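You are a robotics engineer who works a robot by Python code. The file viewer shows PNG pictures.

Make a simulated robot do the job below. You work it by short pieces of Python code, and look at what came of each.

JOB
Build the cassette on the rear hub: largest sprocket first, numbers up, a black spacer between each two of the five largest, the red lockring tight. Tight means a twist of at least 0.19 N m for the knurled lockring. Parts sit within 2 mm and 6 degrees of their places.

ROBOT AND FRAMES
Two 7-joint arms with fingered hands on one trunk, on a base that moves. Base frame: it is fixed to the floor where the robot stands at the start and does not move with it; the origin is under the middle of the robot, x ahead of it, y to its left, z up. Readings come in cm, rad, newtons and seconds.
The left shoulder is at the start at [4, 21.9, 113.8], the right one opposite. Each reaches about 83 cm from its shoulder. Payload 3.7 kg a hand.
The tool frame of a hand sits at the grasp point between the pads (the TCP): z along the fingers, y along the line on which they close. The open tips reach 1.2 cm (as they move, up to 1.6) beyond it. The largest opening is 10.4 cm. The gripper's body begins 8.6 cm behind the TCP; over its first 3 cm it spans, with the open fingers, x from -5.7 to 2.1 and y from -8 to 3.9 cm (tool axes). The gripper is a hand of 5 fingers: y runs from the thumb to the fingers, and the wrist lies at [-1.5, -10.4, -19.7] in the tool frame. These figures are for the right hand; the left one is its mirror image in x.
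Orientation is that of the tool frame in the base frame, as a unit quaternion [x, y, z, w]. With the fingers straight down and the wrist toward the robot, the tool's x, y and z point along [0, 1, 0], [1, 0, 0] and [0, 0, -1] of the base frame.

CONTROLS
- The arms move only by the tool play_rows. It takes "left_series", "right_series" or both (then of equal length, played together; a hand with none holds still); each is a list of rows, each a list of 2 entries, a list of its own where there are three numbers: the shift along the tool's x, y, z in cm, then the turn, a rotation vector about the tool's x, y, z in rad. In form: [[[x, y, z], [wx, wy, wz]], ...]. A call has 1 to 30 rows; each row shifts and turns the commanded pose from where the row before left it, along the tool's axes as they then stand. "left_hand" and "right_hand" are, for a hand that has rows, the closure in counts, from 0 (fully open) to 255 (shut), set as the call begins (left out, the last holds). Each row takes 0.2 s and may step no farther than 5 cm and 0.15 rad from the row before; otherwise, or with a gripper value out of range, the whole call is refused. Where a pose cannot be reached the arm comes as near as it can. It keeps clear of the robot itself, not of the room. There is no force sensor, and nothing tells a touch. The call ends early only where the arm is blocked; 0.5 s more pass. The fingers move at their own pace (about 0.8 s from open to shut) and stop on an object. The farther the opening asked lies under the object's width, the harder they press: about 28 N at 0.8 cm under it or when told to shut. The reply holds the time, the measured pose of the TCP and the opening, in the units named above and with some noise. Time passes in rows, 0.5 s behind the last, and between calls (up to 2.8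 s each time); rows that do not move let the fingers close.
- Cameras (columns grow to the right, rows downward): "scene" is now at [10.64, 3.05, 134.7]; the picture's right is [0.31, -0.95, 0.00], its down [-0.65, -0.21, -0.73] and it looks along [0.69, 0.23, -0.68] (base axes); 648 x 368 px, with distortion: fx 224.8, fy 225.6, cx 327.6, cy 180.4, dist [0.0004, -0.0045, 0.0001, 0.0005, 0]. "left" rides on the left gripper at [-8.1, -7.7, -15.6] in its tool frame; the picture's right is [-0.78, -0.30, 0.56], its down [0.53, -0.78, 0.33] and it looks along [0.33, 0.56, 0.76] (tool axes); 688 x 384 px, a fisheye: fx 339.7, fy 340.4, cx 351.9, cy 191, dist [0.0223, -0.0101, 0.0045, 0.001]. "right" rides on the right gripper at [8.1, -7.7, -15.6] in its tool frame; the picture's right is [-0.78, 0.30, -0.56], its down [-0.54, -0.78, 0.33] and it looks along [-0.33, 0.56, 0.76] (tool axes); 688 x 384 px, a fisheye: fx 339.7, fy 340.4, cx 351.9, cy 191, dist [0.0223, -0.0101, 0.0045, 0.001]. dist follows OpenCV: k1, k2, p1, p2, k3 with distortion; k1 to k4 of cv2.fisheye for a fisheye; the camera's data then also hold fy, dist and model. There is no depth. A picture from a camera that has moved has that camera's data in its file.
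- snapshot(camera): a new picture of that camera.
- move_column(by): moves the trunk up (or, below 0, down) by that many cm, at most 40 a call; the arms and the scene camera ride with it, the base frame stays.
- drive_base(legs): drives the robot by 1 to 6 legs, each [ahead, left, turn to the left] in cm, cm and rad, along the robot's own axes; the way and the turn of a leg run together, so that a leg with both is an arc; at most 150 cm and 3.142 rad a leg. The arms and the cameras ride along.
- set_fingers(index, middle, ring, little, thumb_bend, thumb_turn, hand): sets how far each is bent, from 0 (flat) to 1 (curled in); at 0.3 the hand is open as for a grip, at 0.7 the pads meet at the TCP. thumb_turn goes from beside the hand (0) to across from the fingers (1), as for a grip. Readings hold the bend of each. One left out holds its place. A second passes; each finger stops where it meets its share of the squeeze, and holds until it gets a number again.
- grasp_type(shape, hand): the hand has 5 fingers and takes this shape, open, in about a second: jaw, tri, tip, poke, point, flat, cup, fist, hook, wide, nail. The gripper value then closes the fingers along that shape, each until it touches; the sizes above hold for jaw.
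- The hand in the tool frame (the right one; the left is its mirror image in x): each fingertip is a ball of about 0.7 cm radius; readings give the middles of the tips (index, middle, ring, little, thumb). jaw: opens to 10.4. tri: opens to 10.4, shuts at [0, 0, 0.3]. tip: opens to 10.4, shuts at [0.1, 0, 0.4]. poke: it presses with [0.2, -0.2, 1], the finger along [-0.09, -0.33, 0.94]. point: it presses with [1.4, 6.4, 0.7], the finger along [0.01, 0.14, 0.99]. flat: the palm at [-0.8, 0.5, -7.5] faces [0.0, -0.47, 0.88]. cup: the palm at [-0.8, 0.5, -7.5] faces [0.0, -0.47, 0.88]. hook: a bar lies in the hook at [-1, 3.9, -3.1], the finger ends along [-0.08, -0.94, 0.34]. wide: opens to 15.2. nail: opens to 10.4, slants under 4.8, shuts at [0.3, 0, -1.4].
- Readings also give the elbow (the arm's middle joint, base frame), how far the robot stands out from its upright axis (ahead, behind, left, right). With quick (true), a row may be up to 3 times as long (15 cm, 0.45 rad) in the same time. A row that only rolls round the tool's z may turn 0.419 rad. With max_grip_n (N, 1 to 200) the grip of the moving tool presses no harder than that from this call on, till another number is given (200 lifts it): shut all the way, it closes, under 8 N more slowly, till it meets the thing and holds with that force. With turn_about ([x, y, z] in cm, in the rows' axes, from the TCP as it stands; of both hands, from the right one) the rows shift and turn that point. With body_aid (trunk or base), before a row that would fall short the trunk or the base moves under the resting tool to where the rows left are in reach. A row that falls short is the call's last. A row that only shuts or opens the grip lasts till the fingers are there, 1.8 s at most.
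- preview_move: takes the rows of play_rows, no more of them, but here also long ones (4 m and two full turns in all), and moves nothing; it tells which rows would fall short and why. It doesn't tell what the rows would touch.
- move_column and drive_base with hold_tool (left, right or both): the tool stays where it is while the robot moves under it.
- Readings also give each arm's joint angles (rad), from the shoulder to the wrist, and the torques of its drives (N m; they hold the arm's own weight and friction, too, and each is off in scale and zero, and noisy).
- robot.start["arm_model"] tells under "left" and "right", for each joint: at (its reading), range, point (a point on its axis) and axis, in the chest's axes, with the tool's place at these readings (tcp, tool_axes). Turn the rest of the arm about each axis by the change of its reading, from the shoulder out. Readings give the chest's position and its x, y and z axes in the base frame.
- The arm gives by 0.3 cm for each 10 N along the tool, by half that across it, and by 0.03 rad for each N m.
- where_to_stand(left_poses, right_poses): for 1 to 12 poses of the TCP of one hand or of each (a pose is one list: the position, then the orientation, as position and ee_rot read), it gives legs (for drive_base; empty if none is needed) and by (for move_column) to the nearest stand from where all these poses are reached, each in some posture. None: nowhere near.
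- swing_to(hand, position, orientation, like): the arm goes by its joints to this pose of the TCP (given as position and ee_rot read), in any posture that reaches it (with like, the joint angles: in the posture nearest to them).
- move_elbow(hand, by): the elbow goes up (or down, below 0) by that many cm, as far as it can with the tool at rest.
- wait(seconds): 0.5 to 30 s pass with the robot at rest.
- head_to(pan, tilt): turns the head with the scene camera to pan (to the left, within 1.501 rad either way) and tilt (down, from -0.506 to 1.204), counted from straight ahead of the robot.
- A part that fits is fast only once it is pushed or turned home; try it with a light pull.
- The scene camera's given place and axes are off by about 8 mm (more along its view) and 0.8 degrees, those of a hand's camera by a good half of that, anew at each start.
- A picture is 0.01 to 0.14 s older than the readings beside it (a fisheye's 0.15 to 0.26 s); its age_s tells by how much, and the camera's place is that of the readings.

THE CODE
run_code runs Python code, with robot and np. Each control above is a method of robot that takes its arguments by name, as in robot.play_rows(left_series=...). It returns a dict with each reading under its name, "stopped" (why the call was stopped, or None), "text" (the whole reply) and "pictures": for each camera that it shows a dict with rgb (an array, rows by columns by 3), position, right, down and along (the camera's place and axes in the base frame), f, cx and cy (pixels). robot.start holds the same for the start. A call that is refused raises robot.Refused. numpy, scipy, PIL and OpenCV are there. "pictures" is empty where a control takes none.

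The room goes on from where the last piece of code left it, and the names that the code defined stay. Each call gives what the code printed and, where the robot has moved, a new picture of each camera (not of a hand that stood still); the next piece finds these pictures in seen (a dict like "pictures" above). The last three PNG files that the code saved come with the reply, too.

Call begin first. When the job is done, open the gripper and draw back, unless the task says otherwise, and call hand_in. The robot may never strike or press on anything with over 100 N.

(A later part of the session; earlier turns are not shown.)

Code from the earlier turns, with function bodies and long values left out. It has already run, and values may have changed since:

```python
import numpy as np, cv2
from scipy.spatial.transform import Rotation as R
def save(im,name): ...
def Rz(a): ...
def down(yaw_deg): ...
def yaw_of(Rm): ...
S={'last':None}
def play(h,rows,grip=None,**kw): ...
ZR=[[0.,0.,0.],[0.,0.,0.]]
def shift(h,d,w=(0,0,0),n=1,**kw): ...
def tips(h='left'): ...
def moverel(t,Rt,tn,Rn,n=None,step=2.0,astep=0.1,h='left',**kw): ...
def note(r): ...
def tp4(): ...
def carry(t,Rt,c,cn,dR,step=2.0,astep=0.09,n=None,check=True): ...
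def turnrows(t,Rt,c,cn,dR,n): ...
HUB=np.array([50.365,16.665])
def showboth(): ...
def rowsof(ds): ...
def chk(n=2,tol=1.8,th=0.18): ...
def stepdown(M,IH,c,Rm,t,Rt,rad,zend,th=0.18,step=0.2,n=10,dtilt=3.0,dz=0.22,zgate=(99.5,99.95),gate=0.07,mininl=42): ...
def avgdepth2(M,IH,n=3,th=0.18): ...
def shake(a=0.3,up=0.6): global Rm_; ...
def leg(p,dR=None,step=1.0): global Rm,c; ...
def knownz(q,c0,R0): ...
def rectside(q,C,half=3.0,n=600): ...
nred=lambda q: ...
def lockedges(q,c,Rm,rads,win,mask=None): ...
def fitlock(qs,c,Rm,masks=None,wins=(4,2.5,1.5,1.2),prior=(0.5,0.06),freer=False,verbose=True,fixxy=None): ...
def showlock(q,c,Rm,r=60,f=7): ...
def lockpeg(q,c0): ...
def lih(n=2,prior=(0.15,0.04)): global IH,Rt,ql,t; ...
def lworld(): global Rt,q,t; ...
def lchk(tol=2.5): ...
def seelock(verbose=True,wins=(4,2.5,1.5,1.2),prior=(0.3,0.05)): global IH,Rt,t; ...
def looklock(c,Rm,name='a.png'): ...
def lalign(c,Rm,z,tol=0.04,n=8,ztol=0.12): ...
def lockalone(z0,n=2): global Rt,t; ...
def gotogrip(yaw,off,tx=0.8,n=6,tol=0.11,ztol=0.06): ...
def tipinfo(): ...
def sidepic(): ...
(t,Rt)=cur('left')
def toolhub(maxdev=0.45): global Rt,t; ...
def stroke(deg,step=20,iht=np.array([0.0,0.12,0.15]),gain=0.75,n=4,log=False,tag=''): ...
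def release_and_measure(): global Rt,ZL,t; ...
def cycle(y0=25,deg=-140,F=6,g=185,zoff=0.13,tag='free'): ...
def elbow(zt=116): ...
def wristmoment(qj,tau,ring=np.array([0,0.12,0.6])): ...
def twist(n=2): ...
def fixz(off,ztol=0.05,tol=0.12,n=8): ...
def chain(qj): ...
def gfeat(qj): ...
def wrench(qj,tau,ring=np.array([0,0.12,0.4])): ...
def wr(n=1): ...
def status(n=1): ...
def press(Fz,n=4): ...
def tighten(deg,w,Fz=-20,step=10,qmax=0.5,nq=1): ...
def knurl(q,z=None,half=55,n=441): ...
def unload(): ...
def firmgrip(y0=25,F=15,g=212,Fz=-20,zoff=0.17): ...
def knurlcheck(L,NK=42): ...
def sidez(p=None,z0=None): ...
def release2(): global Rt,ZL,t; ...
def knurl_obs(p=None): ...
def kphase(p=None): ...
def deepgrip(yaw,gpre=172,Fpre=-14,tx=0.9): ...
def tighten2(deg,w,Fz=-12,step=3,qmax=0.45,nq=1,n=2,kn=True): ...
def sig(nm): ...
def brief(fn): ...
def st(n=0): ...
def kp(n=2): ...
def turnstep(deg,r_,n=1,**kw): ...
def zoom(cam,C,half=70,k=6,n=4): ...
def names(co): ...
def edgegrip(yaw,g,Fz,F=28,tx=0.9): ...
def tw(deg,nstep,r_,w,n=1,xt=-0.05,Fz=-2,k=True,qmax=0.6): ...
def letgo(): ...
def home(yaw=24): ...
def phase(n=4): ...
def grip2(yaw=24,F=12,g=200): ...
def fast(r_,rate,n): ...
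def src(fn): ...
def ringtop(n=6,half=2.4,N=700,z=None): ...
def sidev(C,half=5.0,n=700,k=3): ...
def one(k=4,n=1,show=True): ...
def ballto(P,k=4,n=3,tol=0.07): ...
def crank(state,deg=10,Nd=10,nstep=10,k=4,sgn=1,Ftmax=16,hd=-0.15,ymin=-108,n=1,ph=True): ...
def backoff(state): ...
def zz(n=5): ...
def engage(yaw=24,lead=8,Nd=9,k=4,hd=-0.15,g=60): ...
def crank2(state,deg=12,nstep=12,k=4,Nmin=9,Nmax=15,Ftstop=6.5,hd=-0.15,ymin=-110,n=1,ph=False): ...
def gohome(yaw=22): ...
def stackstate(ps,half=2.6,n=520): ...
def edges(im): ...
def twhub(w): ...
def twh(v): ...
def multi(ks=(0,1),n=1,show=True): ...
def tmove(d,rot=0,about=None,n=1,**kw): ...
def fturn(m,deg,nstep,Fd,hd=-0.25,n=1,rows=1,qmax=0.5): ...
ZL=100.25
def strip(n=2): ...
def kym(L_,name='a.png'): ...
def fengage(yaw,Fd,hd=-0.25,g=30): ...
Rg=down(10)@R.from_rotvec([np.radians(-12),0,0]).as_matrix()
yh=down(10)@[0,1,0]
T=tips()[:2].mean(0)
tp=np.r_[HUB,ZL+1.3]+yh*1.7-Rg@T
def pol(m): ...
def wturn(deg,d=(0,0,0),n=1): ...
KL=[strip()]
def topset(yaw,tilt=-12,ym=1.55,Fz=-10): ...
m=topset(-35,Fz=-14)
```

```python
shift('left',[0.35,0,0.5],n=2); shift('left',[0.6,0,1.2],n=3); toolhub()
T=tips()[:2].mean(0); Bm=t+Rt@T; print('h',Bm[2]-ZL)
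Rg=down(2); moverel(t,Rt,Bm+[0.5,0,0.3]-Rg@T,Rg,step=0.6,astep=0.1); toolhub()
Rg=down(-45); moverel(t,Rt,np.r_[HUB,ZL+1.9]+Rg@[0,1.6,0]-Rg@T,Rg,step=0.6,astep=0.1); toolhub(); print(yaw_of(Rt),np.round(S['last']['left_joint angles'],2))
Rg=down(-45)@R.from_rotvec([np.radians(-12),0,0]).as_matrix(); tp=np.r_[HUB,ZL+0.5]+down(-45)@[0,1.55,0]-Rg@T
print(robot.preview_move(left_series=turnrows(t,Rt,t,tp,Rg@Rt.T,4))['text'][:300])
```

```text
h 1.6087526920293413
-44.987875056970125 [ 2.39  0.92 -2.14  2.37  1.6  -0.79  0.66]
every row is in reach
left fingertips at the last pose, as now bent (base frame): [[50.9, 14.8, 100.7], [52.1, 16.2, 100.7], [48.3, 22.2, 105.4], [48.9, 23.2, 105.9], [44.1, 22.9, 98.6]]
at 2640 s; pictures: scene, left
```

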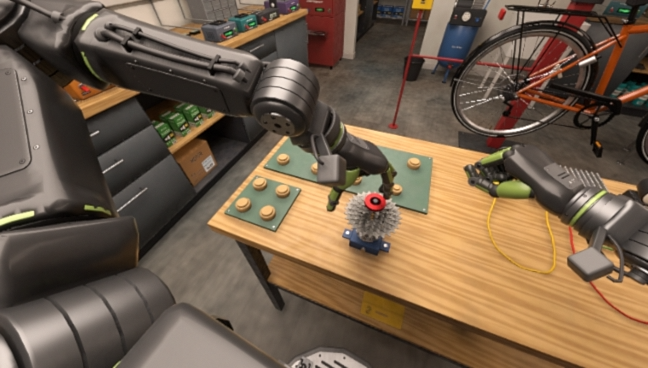

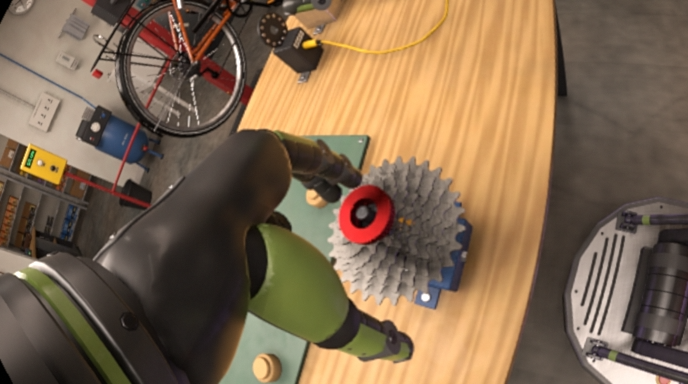

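```python
m=topset(-45,tilt=-8,ym=1.5,Fz=-14)
save(sidev(np.r_[HUB,100.6],3.5),'a.png')
```

```text
j [ 2.34  1.03 -2.17  2.46  1.32 -0.7   0.8 ]
yaw -45 ring [-0.02  3.65] r [1.82 1.68] h [0.88 0.95] Ftool [-0.2  0.8  1.2] tw [-0.07] tips [-0.87  5.36  0.85  5.2 ]
      az -44.8 in -1.0 cw 0.3 down 1.1
yaw -45 ring [0.01 3.69] r [1.81 1.8 ] h [0.71 0.72] Ftool [-0.2  1.   5. ] tw [0.03] tips [-0.87  5.36  0.86  5.36]
      az -45.5 in -1.6 cw 0.2 down 4.8
yaw -45 ring [0.   3.71] r [1.8  1.85] h [0.69 0.77] Ftool [-0.5  0.1  5.9] tw [-0.05] tips [-0.87  5.36  0.88  5.44]
      az -44.9 in -0.9 cw 0.5 down 5.8
yaw -45 ring [-0.05  3.75] r [1.74 1.74] h [0.65 0.74] Ftool [-0.5 -1.7  5.7] tw [0.06] tips [-0.87  5.36  0.78  5.37]
      az -44.5 in 0.8 cw 0.4 down 5.9
yaw -45 ring [-0.08  3.76] r [1.71 1.78] h [0.63 0.78] Ftool [-0.4 -0.3  9.7] tw [-0.16] tips [-0.87  5.36  0.94  5.33]
      az -40.6 in -1.2 cw 0.4 down 9.6
yaw -45 ring [-0.    3.76] r [1.75 1.67] h [0.65 0.78] Ftool [-0.8 -0.5  9.9] tw [-0.17] tips [-0.87  5.36  0.88  5.28]
      az -44.6 in -1.1 cw 0.7 down 9.8
yaw -45 ring [-0.02  3.77] r [1.74 1.77] h [0.63 0.86] Ftool [-0.9 -1.6 12.9] tw [-0.15] tips [-0.87  5.36  0.9   5.4 ]
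      az -43.8 in -0.4 cw 0.8 down 13.0
yaw -45 ring [0.01 3.77] r [1.74 1.71] h [0.7  0.76] Ftool [-1.3 -2.4 16.4] tw [-0.15] tips [-0.87  5.36  0.9   5.34]
      az -45.0 in -0.4 cw 1.2 down 16.6
at 2647 s; pictures: scene, left, a.png
```

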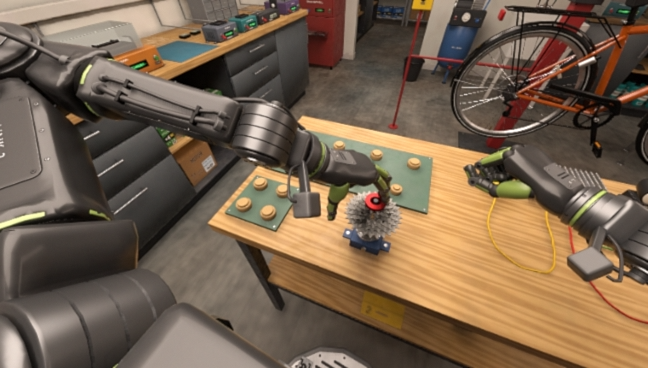

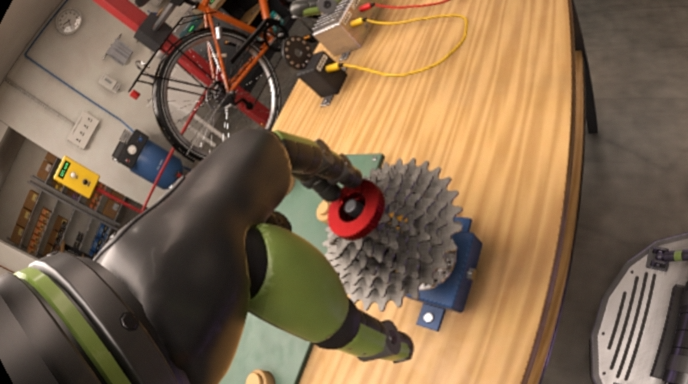

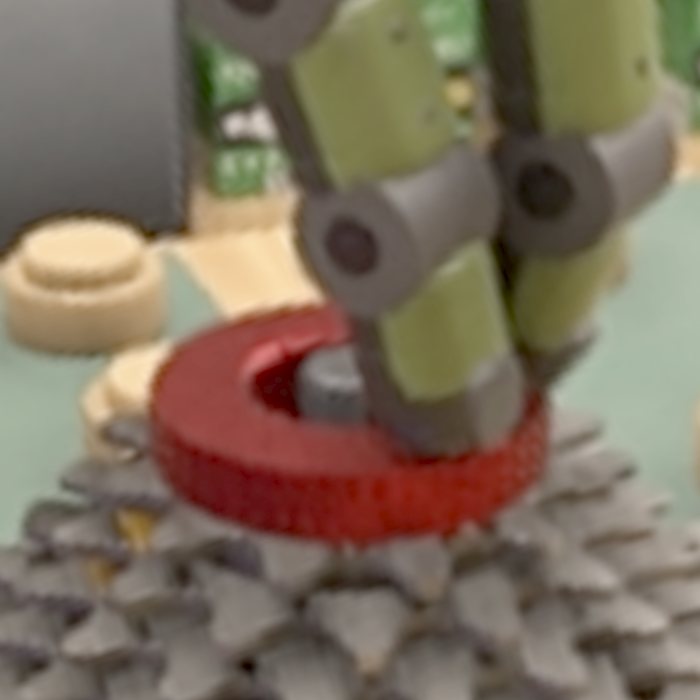

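```python
def wrp(P,n=1):
    v=[wrench(S['last']['left_joint angles'],S['last']['left_joint torques'],ring=P)]
    for i in range(n):
        note(robot.wait(seconds=0.5)); v.append(wrench(S['last']['left_joint angles'],S['last']['left_joint torques'],ring=P))
    return np.array(v)
def multi(ks=(0,1),n=1,show=True,dz=0.6):
    r_=toolhub(); T=tips()[list(ks)]; P=T.mean(0)+[0,0,dz]; v=wrp(P,n); w=v.mean(0); B=t+T@Rt.T; d=B[:,:2]-HUB; Ft=Rt.T@w[:3]
    dd=((t+Rt@P)[:2]-HUB)/100; q=-(v[:,5]+dd[0]*v[:,1]-dd[1]*v[:,0])
    if show: print('yaw %.0f'%yaw_of(Rt),'ring',r_[:2].round(2),'r',np.linalg.norm(d,axis=1).round(2),'h',(B[:,2]-ZL).round(2),'Ftool',Ft.round(1),'tw',q.round(2),'tips',T[:,:2].round(2).ravel())
    return dict(r_=r_,w=w,v=v,B=B,T=T,F=Ft,q=q.mean(),rr=np.linalg.norm(d,axis=1),h=B[:,2]-ZL)
def pol(m):
    Bm=m['B'].mean(0); u=Bm[:2]-HUB; u/=np.linalg.norm(u); w=m['w']
    print('      az %.1f'%np.degrees(np.arctan2(u[1],u[0])),'in %.1f'%(-w[:2]@u),'cw',(m['v'][:,:2]@[u[1],-u[0]]).round(1),'down %.1f'%-w[2]); return u
m=multi(); u=pol(m); KL=[strip()]
for i in range(10):
    r=wturn(3,np.r_[-u*np.clip((m['rr'].mean()-1.75)*0.3,-0.05,0.05),np.clip((-16-m['w'][2])*0.02,-0.06,0.05)]); m=multi(n=2); u=pol(m); KL.append(strip())
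    if m['h'].min()<0.3 or m['rr'].min()<1.2: break
kym(KL)
```

```text
yaw -45 ring [0.01 3.77] r [1.74 1.71] h [0.69 0.75] Ftool [-1.5  0.7 16.2] tw [-0.11 -0.06] tips [-0.87  5.36  0.9   5.34]
      az -45.1 in -3.5 cw [1.5 1.2] down 15.8
yaw -47 ring [0.03 3.72] r [1.79 1.75] h [0.64 0.69] Ftool [-1.9  1.  16.1] tw [ 0.07  0.17 -0.01] tips [-0.87  5.36  0.9   5.34]
      az -47.7 in -3.8 cw [1.7 1.7 1.9] down 15.7
yaw -50 ring [0.   3.71] r [1.78 1.62] h [0.69 0.74] Ftool [-3.6  0.8 15.7] tw [ 0.13 -0.06 -0.05] tips [-0.87  5.36  0.89  5.18]
      az -50.0 in -3.4 cw [2.9 3.7 4.1] down 15.3
yaw -53 ring [-0.23  3.72] r [1.68 1.89] h [0.63 0.68] Ftool [-4.8  2.2 15.6] tw [ 0.13  0.06 -0.02] tips [-0.87  5.36  0.93  5.3 ]
      az -43.3 in -4.0 cw [5.4 5.5 5.6] down 15.0
yaw -56 ring [-0.25  3.73] r [1.66 1.89] h [0.69 0.73] Ftool [-5.3  2.8 16.7] tw [0.16 0.1  0.04] tips [-0.87  5.36  0.93  5.3 ]
      az -45.4 in -4.6 cw [5.9 6.4 6.6] down 16.0
yaw -59 ring [-0.31  3.74] r [1.63 1.91] h [0.67 0.71] Ftool [-5.5  2.9 16.6] tw [0.09 0.09 0.04] tips [-0.87  5.36  0.93  5.3 ]
      az -46.3 in -4.5 cw [6.5 6.5 6.7] down 15.8
yaw -62 ring [-0.31  3.79] r [1.59 1.94] h [0.62 0.75] Ftool [-3.8  0.7 11.6] tw [0.18 0.13 0.09] tips [-0.87  5.36  0.96  5.37]
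      az -48.3 in -1.8 cw [5.5 3.8 3.9] down 11.3
yaw -65 ring [-0.08  3.66] r [1.75 1.97] h [0.45 0.62] Ftool [-2.9 -0.5 12.3] tw [ 0.17  0.05 -0.08] tips [-0.75  5.33  0.94  5.42]
      az -58.9 in -1.2 cw [2.9 3.2 3.2] down 12.2
yaw -68 ring [-0.17  3.58] r [1.87 1.98] h [0.48 0.42] Ftool [-3.1 -1.8 13.5] tw [0.03 0.13 0.05] tips [-0.9   5.35  0.89  5.3 ]
      az -62.7 in -0.3 cw [3.5 3.1 3. ] down 13.6
yaw -71 ring [-0.2  3.6] r [1.77 1.99] h [0.46 0.4 ] Ftool [-3.4 -2.8 12.8] tw [ 0.13  0.11 -0.01] tips [-0.84  5.3   0.89  5.3 ]
      az -63.4 in 1.0 cw [3.1 3.5 3.6] down 13.0
yaw -74 ring [-0.31  3.55] r [1.73 2.09] h [0.44 0.41] Ftool [-4.8 -1.7 14.6] tw [0.11 0.2  0.05] tips [-0.89  5.23  0.89  5.3 ]
      az -63.6 in -0.0 cw [4.9 4.9 5.2] down 14.7
at 2664 s; pictures: scene, left, a.png
```

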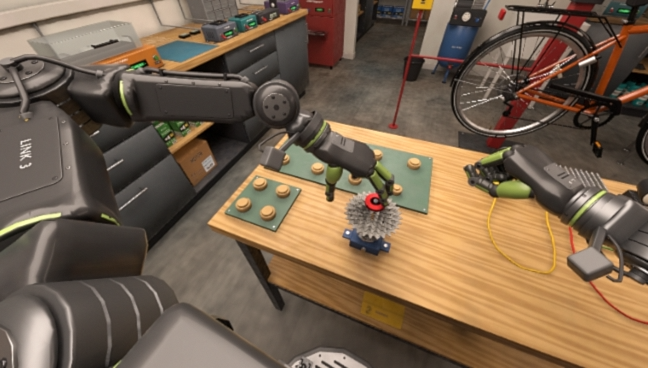

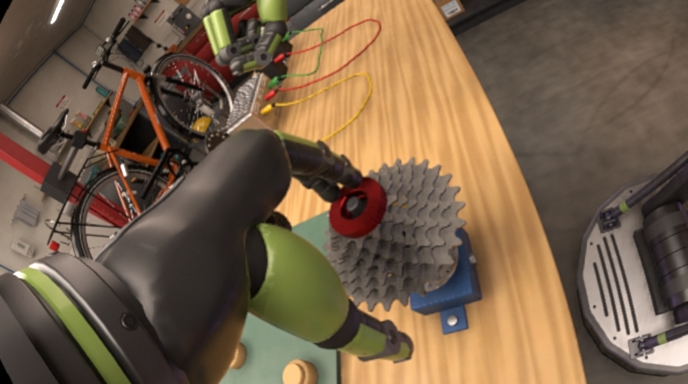

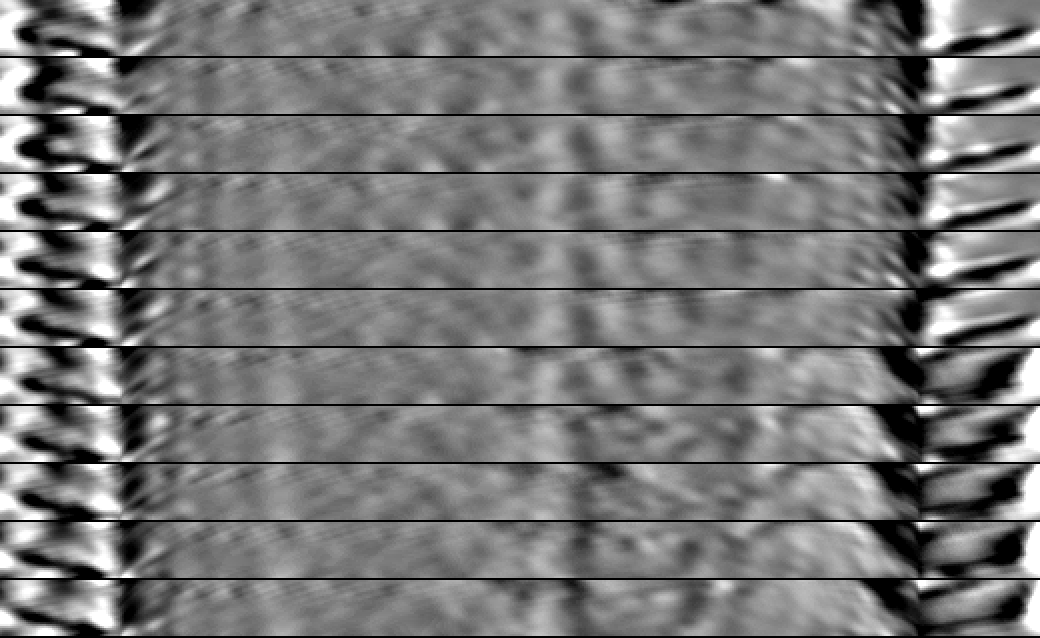

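```python
def topoff(m):
    w=m['w']; shift('left',np.r_[-w[:2]*0.05,0.1],n=2); shift('left',[0,0,0.6],n=2); shift('left',[0,0,1.0],n=2); toolhub()
    T=tips()[:2].mean(0); Bm=t+Rt@T; Rg=down(yaw_of(Rt)); moverel(t,Rt,Bm+[0,0,0.2]-Rg@T,Rg,step=0.6,astep=0.1)
topoff(m); play('left',[ZR]*2,60); gohome()
```

```text
z (100.2531, 0.0007) phase (0.32, 2.1)
at 2672 s; pictures: scene, left
```

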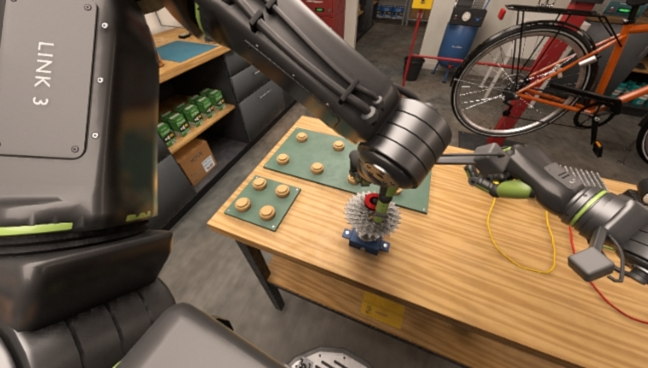

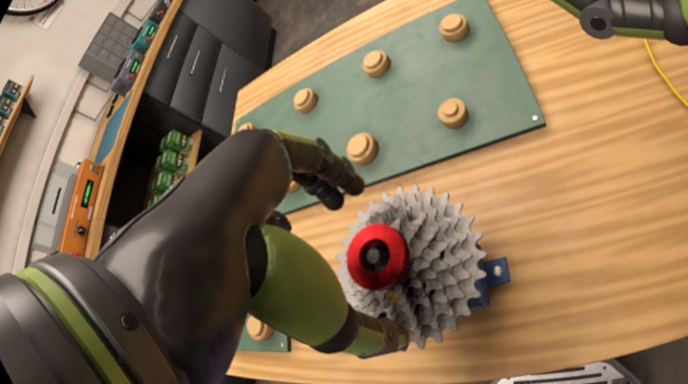

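```python
play('left',[ZR]*3,0,max_grip_n=200); toolhub(); T=tips()[:2].mean(0); print(tips()[:2])
Rg=down(-75); moverel(t,Rt,np.r_[HUB,ZL+1.9]+Rg@[0,1.6,0]-Rg@T,Rg,step=0.6,astep=0.13); toolhub()
Rg=down(-75)@R.from_rotvec([np.radians(-20),0,0]).as_matrix(); tp=np.r_[HUB,ZL+0.3]+down(-75)@[0,1.55,0]-Rg@T
print(robot.preview_move(left_series=turnrows(t,Rt,t,tp,Rg@Rt.T,4))['text'][:300])
```

```text
[[-0.88  5.8   0.2 ]
 [ 0.83  5.91  0.37]]
every row is in reach
left fingertips at the last pose, as now bent (base frame): [[49.9, 15.0, 100.4], [51.7, 15.4, 100.3], [51.0, 23.7, 103.7], [52.0, 24.3, 104.3], [47.8, 26.0, 96.6]]
at 2683 s; pictures: scene, left
```

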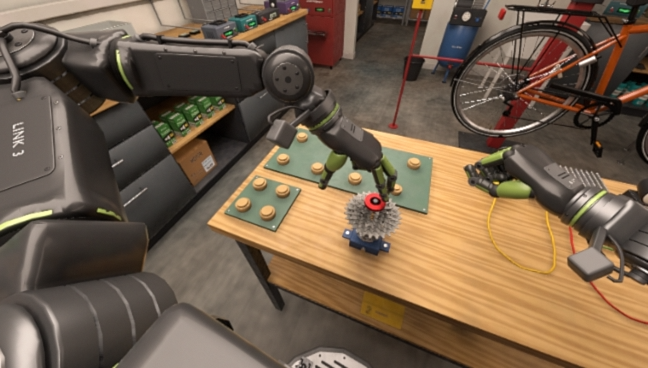

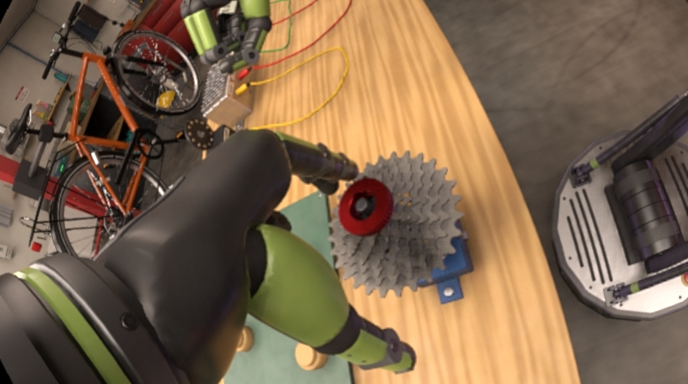

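```python
def topset(yaw,tilt=-20,ym=1.55,Fz=-20,roll=0):
    toolhub(); Rg=down(yaw)@R.from_rotvec([np.radians(tilt),0,0]).as_matrix()@R.from_rotvec([0,np.radians(roll),0]).as_matrix(); yh=down(yaw)@[0,1,0]; T=tips()[:2].mean(0)
    tp=np.r_[HUB,ZL+1.4]+yh*ym-Rg@T
    r=moverel(t,Rt,tp,Rg,step=0.6,astep=0.1); m=multi(n=0); print('j',np.round(S['last']['left_joint angles'],2))
    assert abs(yaw_of(Rt)-yaw)<5
    for i in range(3):
        e=np.r_[HUB,ZL+0.95]+yh*ym-m['B'].mean(0)
        if np.linalg.norm(e)<0.08: break
        shift('left',e*0.9,n=1); m=multi(n=0,show=False)
    for i in range(12):
        e=np.r_[HUB,0]+yh*ym-m['B'].mean(0); w=m['w']
        d=np.clip(e[:2]*0.4,-0.06,0.06) if w[2]>-3 else np.clip(-w[:2]*0.03,-0.15,0.15)
        shift('left',np.r_[d,-0.2]); m=multi(n=0); pol(m)
        if m['h'].min()<0.2 or m['w'][2]<Fz or m['rr'].max()>2.1: break
    return m
m=topset(-75,roll=3)
save(np.hstack([sidev(np.r_[HUB,100.8],3.5),np.array(zoom('left',np.r_[HUB,100.5],50,7))]),'a.png')
```

```text
yaw -75 ring [-0.01  3.88] r [1.78 1.84] h [1.42 1.4 ] Ftool [-0.1  0.9  0.9] tw [-0.08] tips [-0.88  5.8   0.83  5.91]
j [ 1.95  1.25 -1.96  2.25  2.11 -0.55 -0.63]
yaw -75 ring [-0.03  4.17] r [1.71 1.82] h [0.69 0.66] Ftool [ 0.2 -1.1 -0.7] tw [0.25] tips [-0.88  5.8   0.83  5.91]
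      az -75.1 in 1.3 cw [-0.2] down -0.3
yaw -75 ring [-0.    4.28] r [1.75 1.78] h [0.52 0.55] Ftool [ 0.2 -0.7  1.9] tw [0.2] tips [-0.83  5.91  0.9   5.91]
      az -73.5 in -0.0 cw [-0.3] down 2.0
yaw -75 ring [0.02 4.26] r [1.8  1.83] h [0.44 0.63] Ftool [ 0.2 -1.2  3.1] tw [0.27] tips [-0.83  5.91  0.88  5.99]
      az -74.8 in 0.0 cw [-0.4] down 3.3
yaw -75 ring [0.03 4.23] r [1.85 2.03] h [0.42 0.46] Ftool [-0.7 -2.1  6.5] tw [0.09] tips [-0.83  5.91  0.93  6.09]
      az -73.9 in -0.4 cw [0.4] down 6.9
yaw -75 ring [0.01 4.25] r [1.82 2.02] h [0.42 0.46] Ftool [-0.9 -2.3  8.5] tw [0.09] tips [-0.83  5.91  0.93  6.09]
      az -73.4 in -0.9 cw [0.4] down 8.8
yaw -75 ring [-0.01  4.25] r [1.82 2.04] h [0.4  0.45] Ftool [-0.8 -3.  11.9] tw [0.06] tips [-0.83  5.91  0.93  6.09]
      az -72.6 in -1.6 cw [0.2] down 12.2
yaw -75 ring [-0.05  4.34] r [1.87 2.02] h [0.43 0.38] Ftool [-0.4 -3.1 13.7] tw [-0.] tips [-0.92  6.05  0.82  6.17]
      az -74.3 in -2.2 cw [-0.4] down 13.8
yaw -75 ring [-0.02  4.44] r [1.88 1.92] h [0.37 0.39] Ftool [-1.  -4.2 14.1] tw [-0.05] tips [-0.86  6.14  0.95  6.11]
      az -72.2 in -1.3 cw [0.1] down 14.7
yaw -75 ring [0.03 4.44] r [1.88 1.89] h [0.44 0.4 ] Ftool [-1.5 -5.4 16.2] tw [-0.01] tips [-0.86  6.14  0.93  6.11]
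      az -74.2 in -1.1 cw [0.4] down 17.1
yaw -75 ring [0.03 4.43] r [1.88 1.88] h [0.44 0.41] Ftool [-2.2 -7.1 17. ] tw [-0.02] tips [-0.86  6.14  0.93  6.11]
      az -74.3 in 0.1 cw [1.] down 18.5
yaw -75 ring [0.01 4.44] r [1.92 1.9 ] h [0.36 0.4 ] Ftool [-1.3 -8.  19.8] tw [-0.01] tips [-0.86  6.16  0.93  6.12]
      az -73.7 in -0.2 cw [-0.1] down 21.4
at 2702 s; pictures: scene, left, a.png
```

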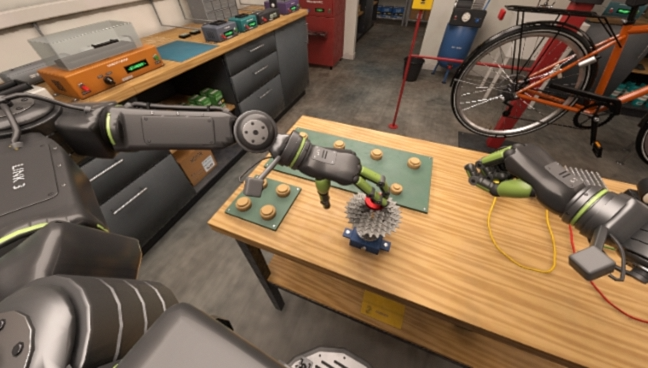

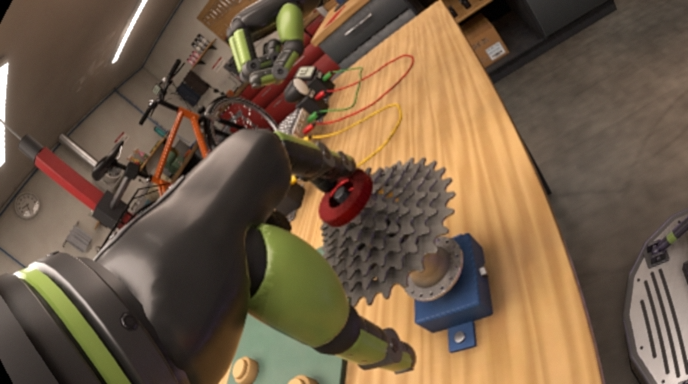

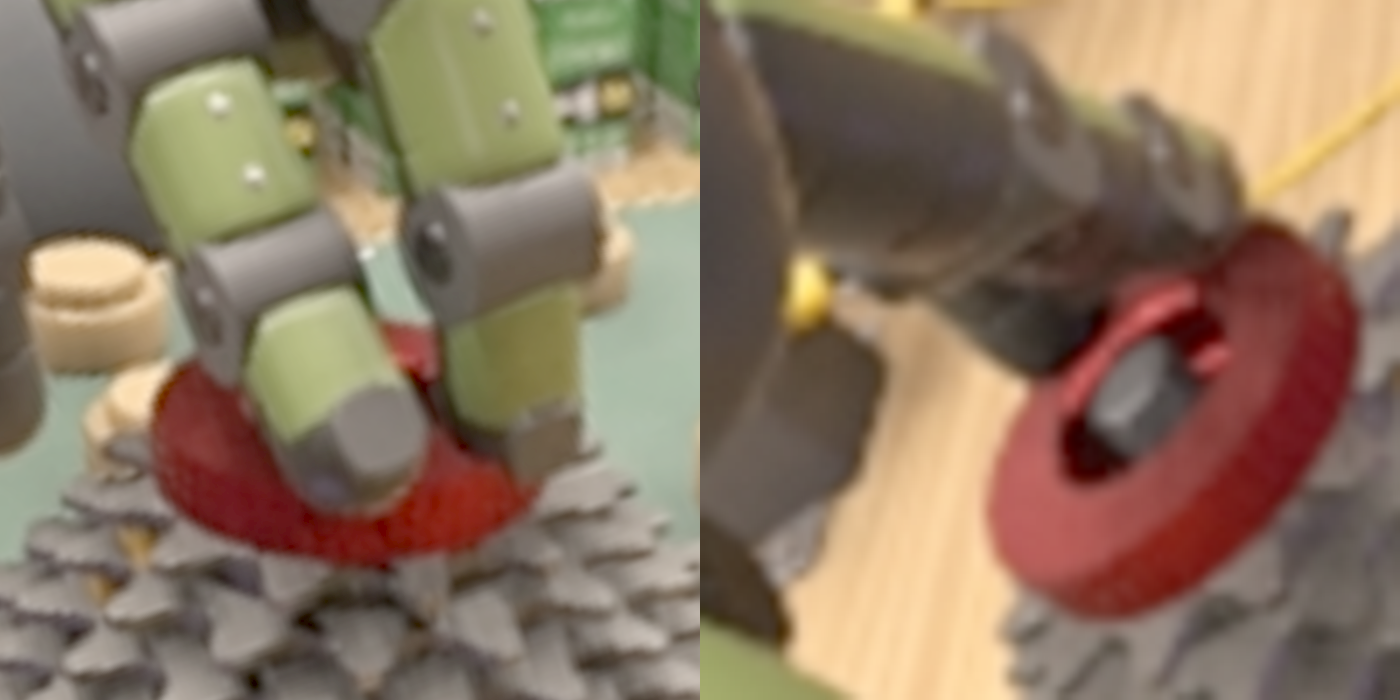

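```python
def drag(m,nstep,s=0.15,Fz=-21,rot=0.7,Fstop=17,Fin=0.5):
    for i in range(nstep):
        Bm=m['B'].mean(0); u=Bm[:2]-HUB; rm=np.linalg.norm(u); u/=rm; tc=np.array([u[1],-u[0]]); w=m['w']
        d=np.r_[tc*s-u*np.clip((Fin+w[:2]@u)*0.03,-0.1,0.1),np.clip((Fz-w[2])*0.03,-0.12,0.08)]
        r=carry(t,Rt,Bm,Bm+d,Rz(np.radians(-rot)),n=1,check=False); m=multi(n=1); u=pol(m); Fc=m['w'][:2]@[u[1],-u[0]]
        print('      twist by force %.3f'%(Fc*np.linalg.norm(m['B'].mean(0)[:2]-HUB)/100))
        if r['stopped'] or m['h'].min()<0.15 or m['rr'].max()>2.2 or m['rr'].min()<1.2 or Fc>Fstop: print('stop'); break
    return m
m=drag(m,9)
```

```text
yaw -76 ring [0.04 4.43] r [2.  1.9] h [0.38 0.38] Ftool [-1.8 -7.  21.1] tw [-0.1  -0.05] tips [-0.83  6.25  0.93  6.12]
      az -74.5 in -1.7 cw [0.2 0.7] down 22.2
      twist by force 0.008
yaw -76 ring [0.01 4.39] r [1.88 1.88] h [0.39 0.3 ] Ftool [ -4.3 -10.5  21.1] tw [-0.34 -0.1 ] tips [-0.84  6.1   0.87  6.03]
      az -75.0 in 1.4 cw [2.9 2.6] down 23.7
      twist by force 0.046
yaw -76 ring [0.05 4.4 ] r [1.87 1.83] h [0.45 0.35] Ftool [ -5.7 -10.6  20.2] tw [-0.27 -0.15] tips [-0.84  6.1   0.87  6.03]
      az -76.9 in 1.7 cw [4.2 4.4] down 23.1
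      twist by force 0.071
yaw -77 ring [0.04 4.31] r [1.84 1.82] h [0.41 0.33] Ftool [ -7.3 -10.5  19.2] tw [-0.36 -0.14] tips [-0.85  5.96  0.88  5.92]
      az -77.2 in 2.0 cw [6.4 5.6] down 22.2
      twist by force 0.097
yaw -78 ring [0.12 4.31] r [1.97 1.78] h [0.46 0.36] Ftool [-8.  -9.7 17.4] tw [ 0.15 -0.12] tips [-0.88  6.06  0.88  5.92]
      az -81.2 in 1.6 cw [6.8 7.1] down 20.3
      twist by force 0.115
yaw -78 ring [0.22 4.36] r [2.   1.68] h [0.57 0.37] Ftool [-8.5 -9.7 18.3] tw [ 0.17 -0.07] tips [-0.83  6.16  0.88  5.92]
      az -84.2 in 0.8 cw [7.5 7.4] down 21.1
      twist by force 0.122
yaw -78 ring [0.24 4.37] r [2.09 1.68] h [0.45 0.34] Ftool [-9.4 -9.9 19.1] tw [-0.04  0.02] tips [-1.    6.1   0.88  5.92]
      az -88.4 in 0.0 cw [8.5 8. ] down 22.0
      twist by force 0.136
yaw -79 ring [0.32 4.41] r [2.11 1.61] h [0.43 0.31] Ftool [ -9.8 -10.5  18.3] tw [0.24 0.07] tips [-1.    6.1   0.83  5.94]
      az -92.8 in 0.3 cw [8.6 9.3] down 21.4
      twist by force 0.146
yaw -80 ring [0.45 4.34] r [2.25 1.6 ] h [0.39 0.21] Ftool [ -9.9 -11.6  17.8] tw [0.03 0.1 ] tips [-1.    6.1   0.92  5.83]
      az -95.5 in 1.1 cw [10.7  8.1] down 21.4
      twist by force 0.160
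stop
at 2720 s; pictures: scene, left
```

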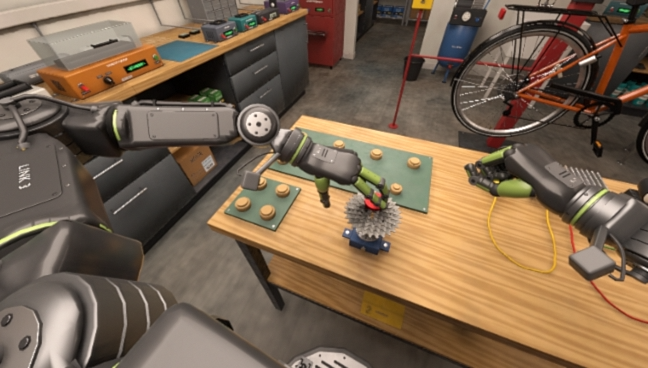

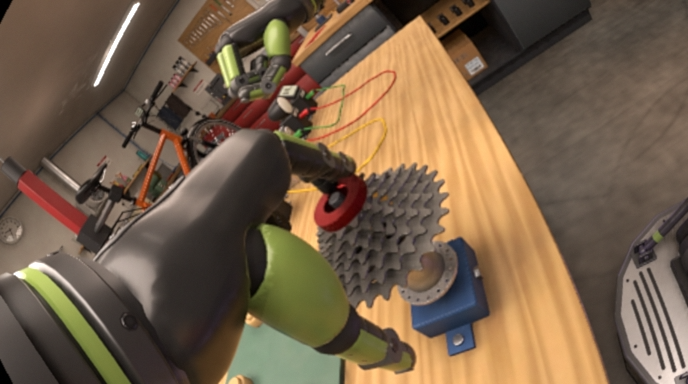

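```python
i1=np.hstack([sidev(np.r_[HUB,100.8],3.5),np.array(zoom('left',np.r_[HUB,100.5],50,7))]); save(i1,'a.png')
def topoff(m):
    for i in range(3):
        w=m['w']
        if np.linalg.norm(w[:2])<3: break
        shift('left',np.r_[-w[:2]*0.05,0.1],n=2); m=multi(n=0); pol(m)
    shift('left',[0,0,0.4+max(0,-m['w'][2])*0.05],n=4); m=multi(n=0); shift('left',[0,0,1.0],n=2); toolhub()
    T=tips()[:2].mean(0); Bm=t+Rt@T; Rg=down(yaw_of(Rt)); moverel(t,Rt,Bm+[0,0,0.2]-Rg@T,Rg,step=0.6,astep=0.1)
topoff(m); play('left',[ZR]*2,60); gohome()
```

```text
yaw -81 ring [0.35 4.13] r [2.27 1.69] h [0.52 0.39] Ftool [ -6.5 -11.   16.7] tw [-0.34] tips [-0.96  6.05  0.7   5.8 ]
      az -95.4 in 2.1 cw [6.1] down 20.0
yaw -81 ring [0.35 4.05] r [2.32 1.68] h [0.59 0.38] Ftool [-1.5 -6.8 17.9] tw [-0.12] tips [-0.96  6.05  0.62  5.72]
      az -96.6 in -0.7 cw [0.2] down 19.2
yaw -81 ring [0.44 3.8 ] r [2.22 1.74] h [0.62 0.45] Ftool [-0.  -1.6  5.7] tw [-0.07] tips [-0.8   5.74  0.96  5.51]
z (100.255, 0.001) phase (0.61, 2.1)
at 2743 s; pictures: scene, left, a.png
```

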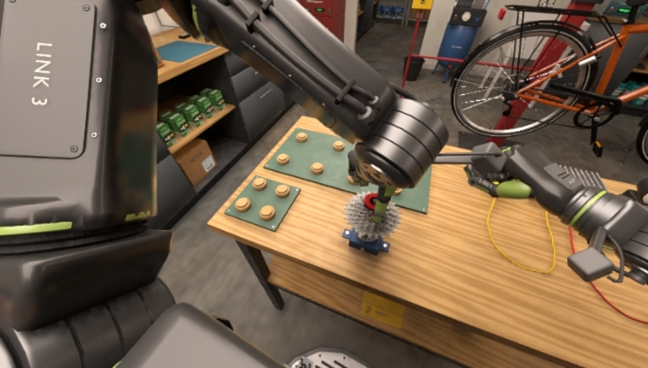

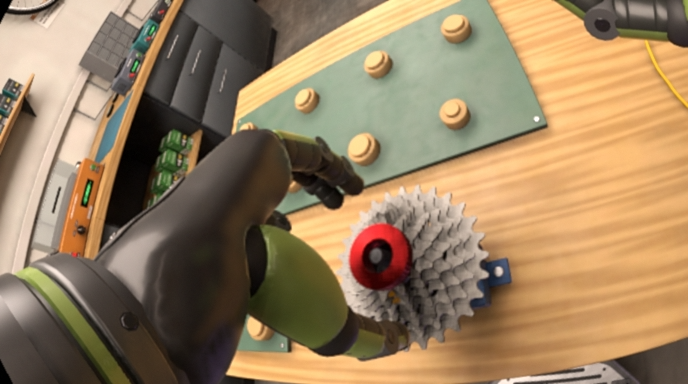

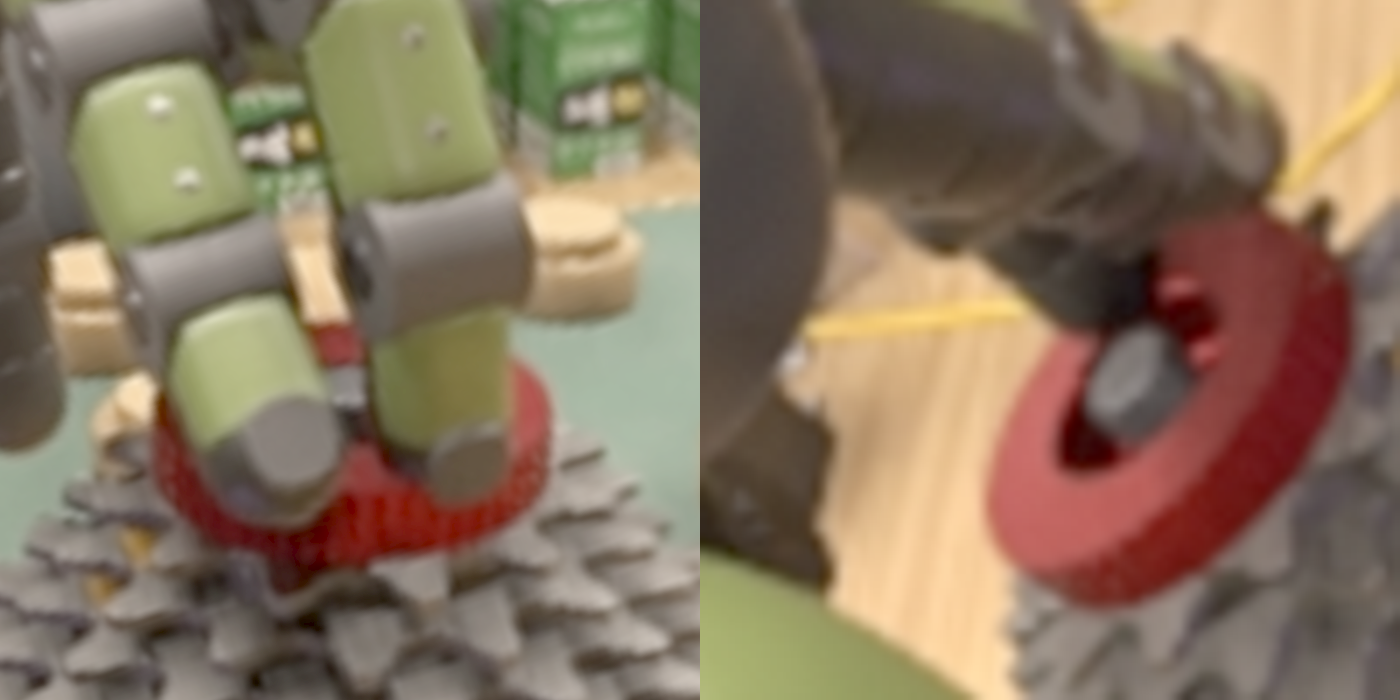

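```python
def topprep(yaw):
    play('left',[ZR]*3,0,max_grip_n=200); toolhub(); T=tips()[:2].mean(0)
    Rg=down(yaw); moverel(t,Rt,np.r_[HUB,ZL+1.9]+Rg@[0,1.6,0]-Rg@T,Rg,step=0.6,astep=0.13); toolhub()
def morepress(m,Fz,n=8):
    for i in range(n):
        w=m['w']
        if w[2]<Fz+1.5: break
        shift('left',np.r_[np.clip(-w[:2]*0.03,-0.15,0.15),-np.clip((w[2]-Fz)*0.06,0,0.3)]); m=multi(n=0); pol(m); print('      tau',S['last']['left_joint torques'])
        if m['h'].min()<0.12 or m['rr'].max()>2.1: break
    return m
topprep(-62); m=topset(-62,tilt=-17,ym=1.42,Fz=-18,roll=3); m=morepress(m,-34)
```

```text
yaw -62 ring [0.1  3.93] r [1.56 1.76] h [1.4  1.58] Ftool [0.3 1.  0.7] tw [-0.05] tips [-0.84  5.48  0.89  5.92]
j [ 2.19  1.23 -2.15  2.41  1.57 -0.49  0.1 ]
yaw -62 ring [-0.07  4.1 ] r [1.43 1.85] h [0.81 1.  ] Ftool [-0.2  1.6  1.8] tw [-0.11] tips [-0.84  5.48  0.89  5.92]
      az -59.5 in -2.1 cw [0.2] down 1.3
yaw -62 ring [0.04 4.13] r [1.79 1.87] h [0.72 0.69] Ftool [0.1 2.7 3.5] tw [-0.09] tips [-0.89  5.79  0.89  5.92]
      az -63.9 in -3.5 cw [-0.4] down 2.5
yaw -62 ring [0.13 4.17] r [1.7  1.82] h [0.53 0.58] Ftool [ 0.1 -1.3  3.3] tw [0.13] tips [-0.88  5.63  0.89  5.92]
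      az -67.0 in 0.3 cw [-0.2] down 3.5
yaw -62 ring [0.1  4.26] r [1.91 1.86] h [0.68 0.55] Ftool [0.8 0.1 3.9] tw [0.14] tips [-0.84  6.04  0.89  6.04]
      az -65.2 in -1.2 cw [-1.1] down 3.7
yaw -62 ring [0.07 4.29] r [1.88 1.72] h [0.58 0.49] Ftool [-0.2 -0.3  5. ] tw [-0.05] tips [-0.84  6.04  0.83  5.91]
      az -65.1 in -1.2 cw [-0.1] down 4.9
yaw -62 ring [0.12 4.27] r [1.84 1.83] h [0.52 0.38] Ftool [-0.4 -1.5  6.6] tw [-0.1] tips [-0.79  5.95  0.89  5.96]
      az -64.6 in -0.5 cw [-0.] down 6.8
yaw -62 ring [0.09 4.27] r [1.86 1.85] h [0.46 0.44] Ftool [-1.1 -4.   8.7] tw [0.01] tips [-0.87  5.92  0.92  5.97]
      az -64.5 in 1.1 cw [0.7] down 9.6
yaw -62 ring [0.12 4.16] r [1.79 1.81] h [0.43 0.51] Ftool [-1.1 -4.4 13.6] tw [-0.] tips [-0.89  5.7   0.85  5.89]
      az -67.4 in -0.3 cw [0.2] down 14.3
yaw -62 ring [0.13 4.16] r [1.81 1.89] h [0.4 0.5] Ftool [-0.2 -5.8 15.6] tw [0.24] tips [-0.89  5.7   0.9   5.95]
      az -66.7 in 0.4 cw [-0.7] down 16.6
yaw -62 ring [0.08 4.16] r [1.95 1.87] h [0.29 0.4 ] Ftool [-2.2 -5.3 17.5] tw [-0.05] tips [-0.97  5.81  0.82  5.9 ]
      az -67.0 in -0.9 cw [1.1] down 18.3
yaw -62 ring [0.08 4.29] r [1.82 1.94] h [0.3  0.42] Ftool [-1.  -5.9 21.2] tw [0.19] tips [-0.86  5.86  0.85  6.1 ]
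      az -64.6 in -1.6 cw [-0.5] down 21.9
      tau [0.09, -5.13, -2.65, -0.14, -0.03, -3.45, -0.36]
yaw -62 ring [0.16 4.36] r [1.95 1.85] h [0.49 0.4 ] Ftool [-1.9 -6.1 24.6] tw [-0.12] tips [-0.84  6.09  0.85  6.1 ]
      az -67.3 in -2.9 cw [-0.] down 25.3
      tau [-1.21, -5.41, -3.69, 0.22, -0.15, -4.18, -0.31]
yaw -62 ring [0.16 4.48] r [1.84 1.77] h [0.47 0.47] Ftool [-2.8 -8.7 27.1] tw [-0.1] tips [-0.95  6.02  0.88  6.15]
      az -69.2 in -1.8 cw [0.7] down 28.5
      tau [-2.59, -5.57, -5.11, 0.51, -0.07, -5.06, -0.37]
yaw -62 ring [0.11 4.53] r [1.97 1.79] h [0.29 0.35] Ftool [ -2.8 -10.8  30.3] tw [0.16] tips [-0.96  6.18  0.88  6.15]
      az -66.9 in -1.1 cw [0.6] down 32.2
      tau [-3.91, -5.68, -6.71, 0.4, -0.02, -5.97, -0.51]
yaw -62 ring [0.12 4.55] r [1.96 1.78] h [0.24 0.31] Ftool [ -3.  -12.3  30.9] tw [-0.02] tips [-0.96  6.18  0.88  6.15]
      az -67.0 in -0.2 cw [0.7] down 33.4
      tau [-4.39, -5.6, -7.19, 0.34, -0.1, -6.43, -0.48]
at 2761 s; pictures: scene, left
```

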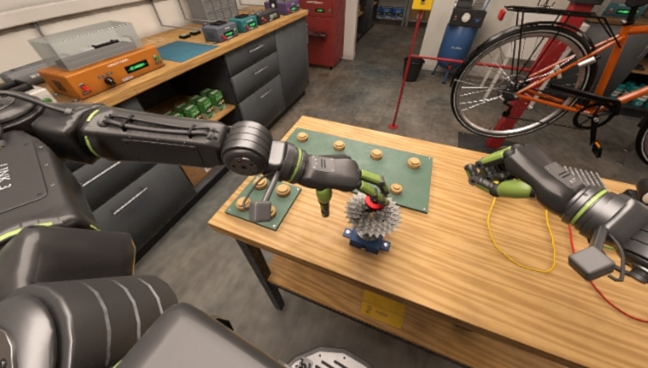

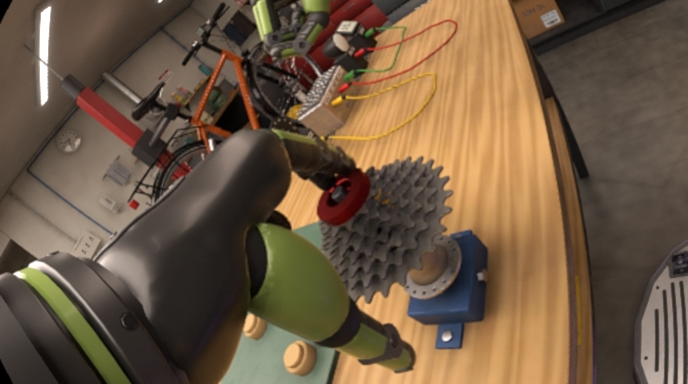

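```python
def drag(m,nstep,s=0.2,Fz=-33,Fstop=17,Fin=0.5):
    for i in range(nstep):
        Bm=m['B'].mean(0); u=Bm[:2]-HUB; rm=np.linalg.norm(u); u/=rm; tc=np.array([u[1],-u[0]]); w=m['w']
        az=np.degrees(np.arctan2(u[1],u[0])); rot=np.clip(0.6*(yaw_of(Rt)-az)+1,0,7)
        d=np.r_[tc*s-u*np.clip((Fin+w[:2]@u)*0.03+(rm-1.65)*0.3,-0.1,0.12),np.clip((Fz-w[2])*0.03,-0.12,0.08)]
        r=carry(t,Rt,Bm,Bm+d,Rz(np.radians(-rot)),n=1,check=False); m=multi(n=1); u=pol(m); Fc=m['w'][:2]@[u[1],-u[0]]
        print('      twist by force %.3f'%(Fc*np.linalg.norm(m['B'].mean(0)[:2]-HUB)/100))
        if r['stopped'] or m['h'].min()<0.1 or m['rr'].max()>2.2 or m['rr'].min()<1.2 or Fc>Fstop: print('stop'); break
    return m
m=drag(m,9)
```

```text
yaw -65 ring [0.03 4.52] r [1.84 1.87] h [0.33 0.32] Ftool [ -3.2 -12.7  31.8] tw [-0.09 -0.2 ] tips [-0.9   6.12  0.97  6.12]
      az -64.5 in 0.0 cw [0.8 1.3] down 34.4
      twist by force 0.017
yaw -66 ring [0.11 4.45] r [1.73 1.83] h [0.45 0.31] Ftool [ -5.2 -15.6  28.1] tw [-0.1   0.01] tips [-0.77  6.    0.93  6.07]
      az -66.4 in 3.9 cw [3.  3.6] down 32.1
      twist by force 0.051
yaw -67 ring [0.12 4.3 ] r [1.92 1.76] h [0.43 0.3 ] Ftool [ -7.9 -16.4  29.2] tw [ 0.13 -0.02] tips [-0.91  5.98  0.86  5.88]
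      az -71.3 in 3.7 cw [6.1 6.3] down 33.7
      twist by force 0.100
yaw -70 ring [0.04 4.28] r [1.9  1.81] h [0.43 0.3 ] Ftool [ -9.4 -14.2  31.2] tw [0.17 0.02] tips [-0.91  5.98  0.86  5.88]
      az -72.0 in 1.2 cw [7.1 7.6] down 34.8
      twist by force 0.120
yaw -72 ring [0.04 4.25] r [1.93 1.84] h [0.43 0.29] Ftool [-10.6 -14.   31.6] tw [0.23 0.04] tips [-0.91  5.98  0.86  5.88]
      az -73.4 in 0.8 cw [8.4 9. ] down 35.1
      twist by force 0.145
yaw -73 ring [0.03 4.29] r [1.83 1.79] h [0.42 0.33] Ftool [-12.1 -13.9  30.4] tw [ 0.2  -0.01] tips [-0.86  5.94  0.86  5.88]
      az -73.9 in 1.3 cw [10.  10.5] down 34.0
      twist by force 0.163
yaw -75 ring [0.12 4.25] r [1.86 1.79] h [0.33 0.35] Ftool [-12.4 -12.9  31. ] tw [0.19 0.28] tips [-0.86  5.84  0.86  5.88]
      az -78.6 in -0.5 cw [10.6 10.5] down 34.2
      twist by force 0.170
yaw -78 ring [0.24 4.23] r [1.98 1.76] h [0.4  0.38] Ftool [-12.9 -12.   31.4] tw [0.28 0.13] tips [-0.79  5.96  0.84  5.91]
      az -84.7 in -2.1 cw [10.9 11.1] down 34.2
      twist by force 0.186
yaw -82 ring [0.22 4.26] r [1.97 1.71] h [0.34 0.39] Ftool [-14.5 -12.7  30.7] tw [-0.16  0.02] tips [-0.89  5.9   0.87  5.87]
      az -90.2 in -1.6 cw [13.1 13. ] down 33.8
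      twist by force 0.211
at 2771 s; pictures: scene, left
```

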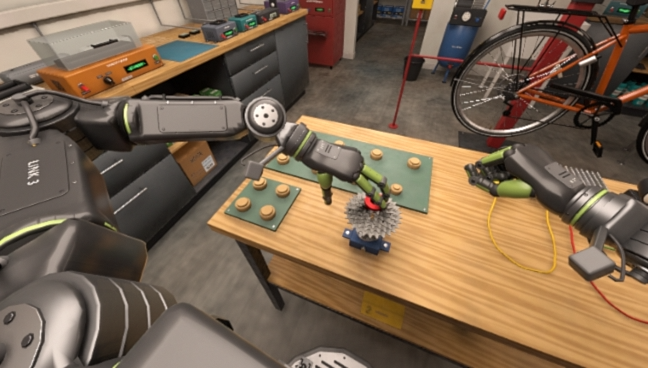

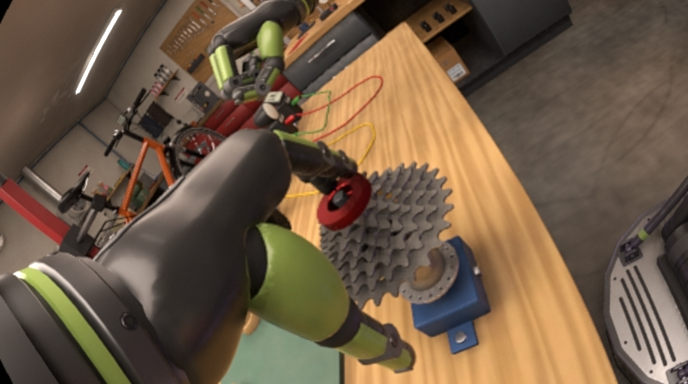

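```python
m=drag(m,5,Fz=-35,Fstop=17)
save(np.hstack([sidev(np.r_[HUB,100.8],3.5),np.array(zoom('left',np.r_[HUB,100.5],50,7))]),'a.png')
```

```text
yaw -90 ring [1.16 4.37] r [2.5  1.99] h [-0.77  0.1 ] Ftool [ 0.6 -7.9 14.5] tw [-0.24 -0.07] tips [-1.25  4.8   0.49  6.16]
      az -138.9 in 2.2 cw [-2.1  4.1] down 16.4
      twist by force 0.020
stop
at 2782 s; pictures: scene, left, a.png
```

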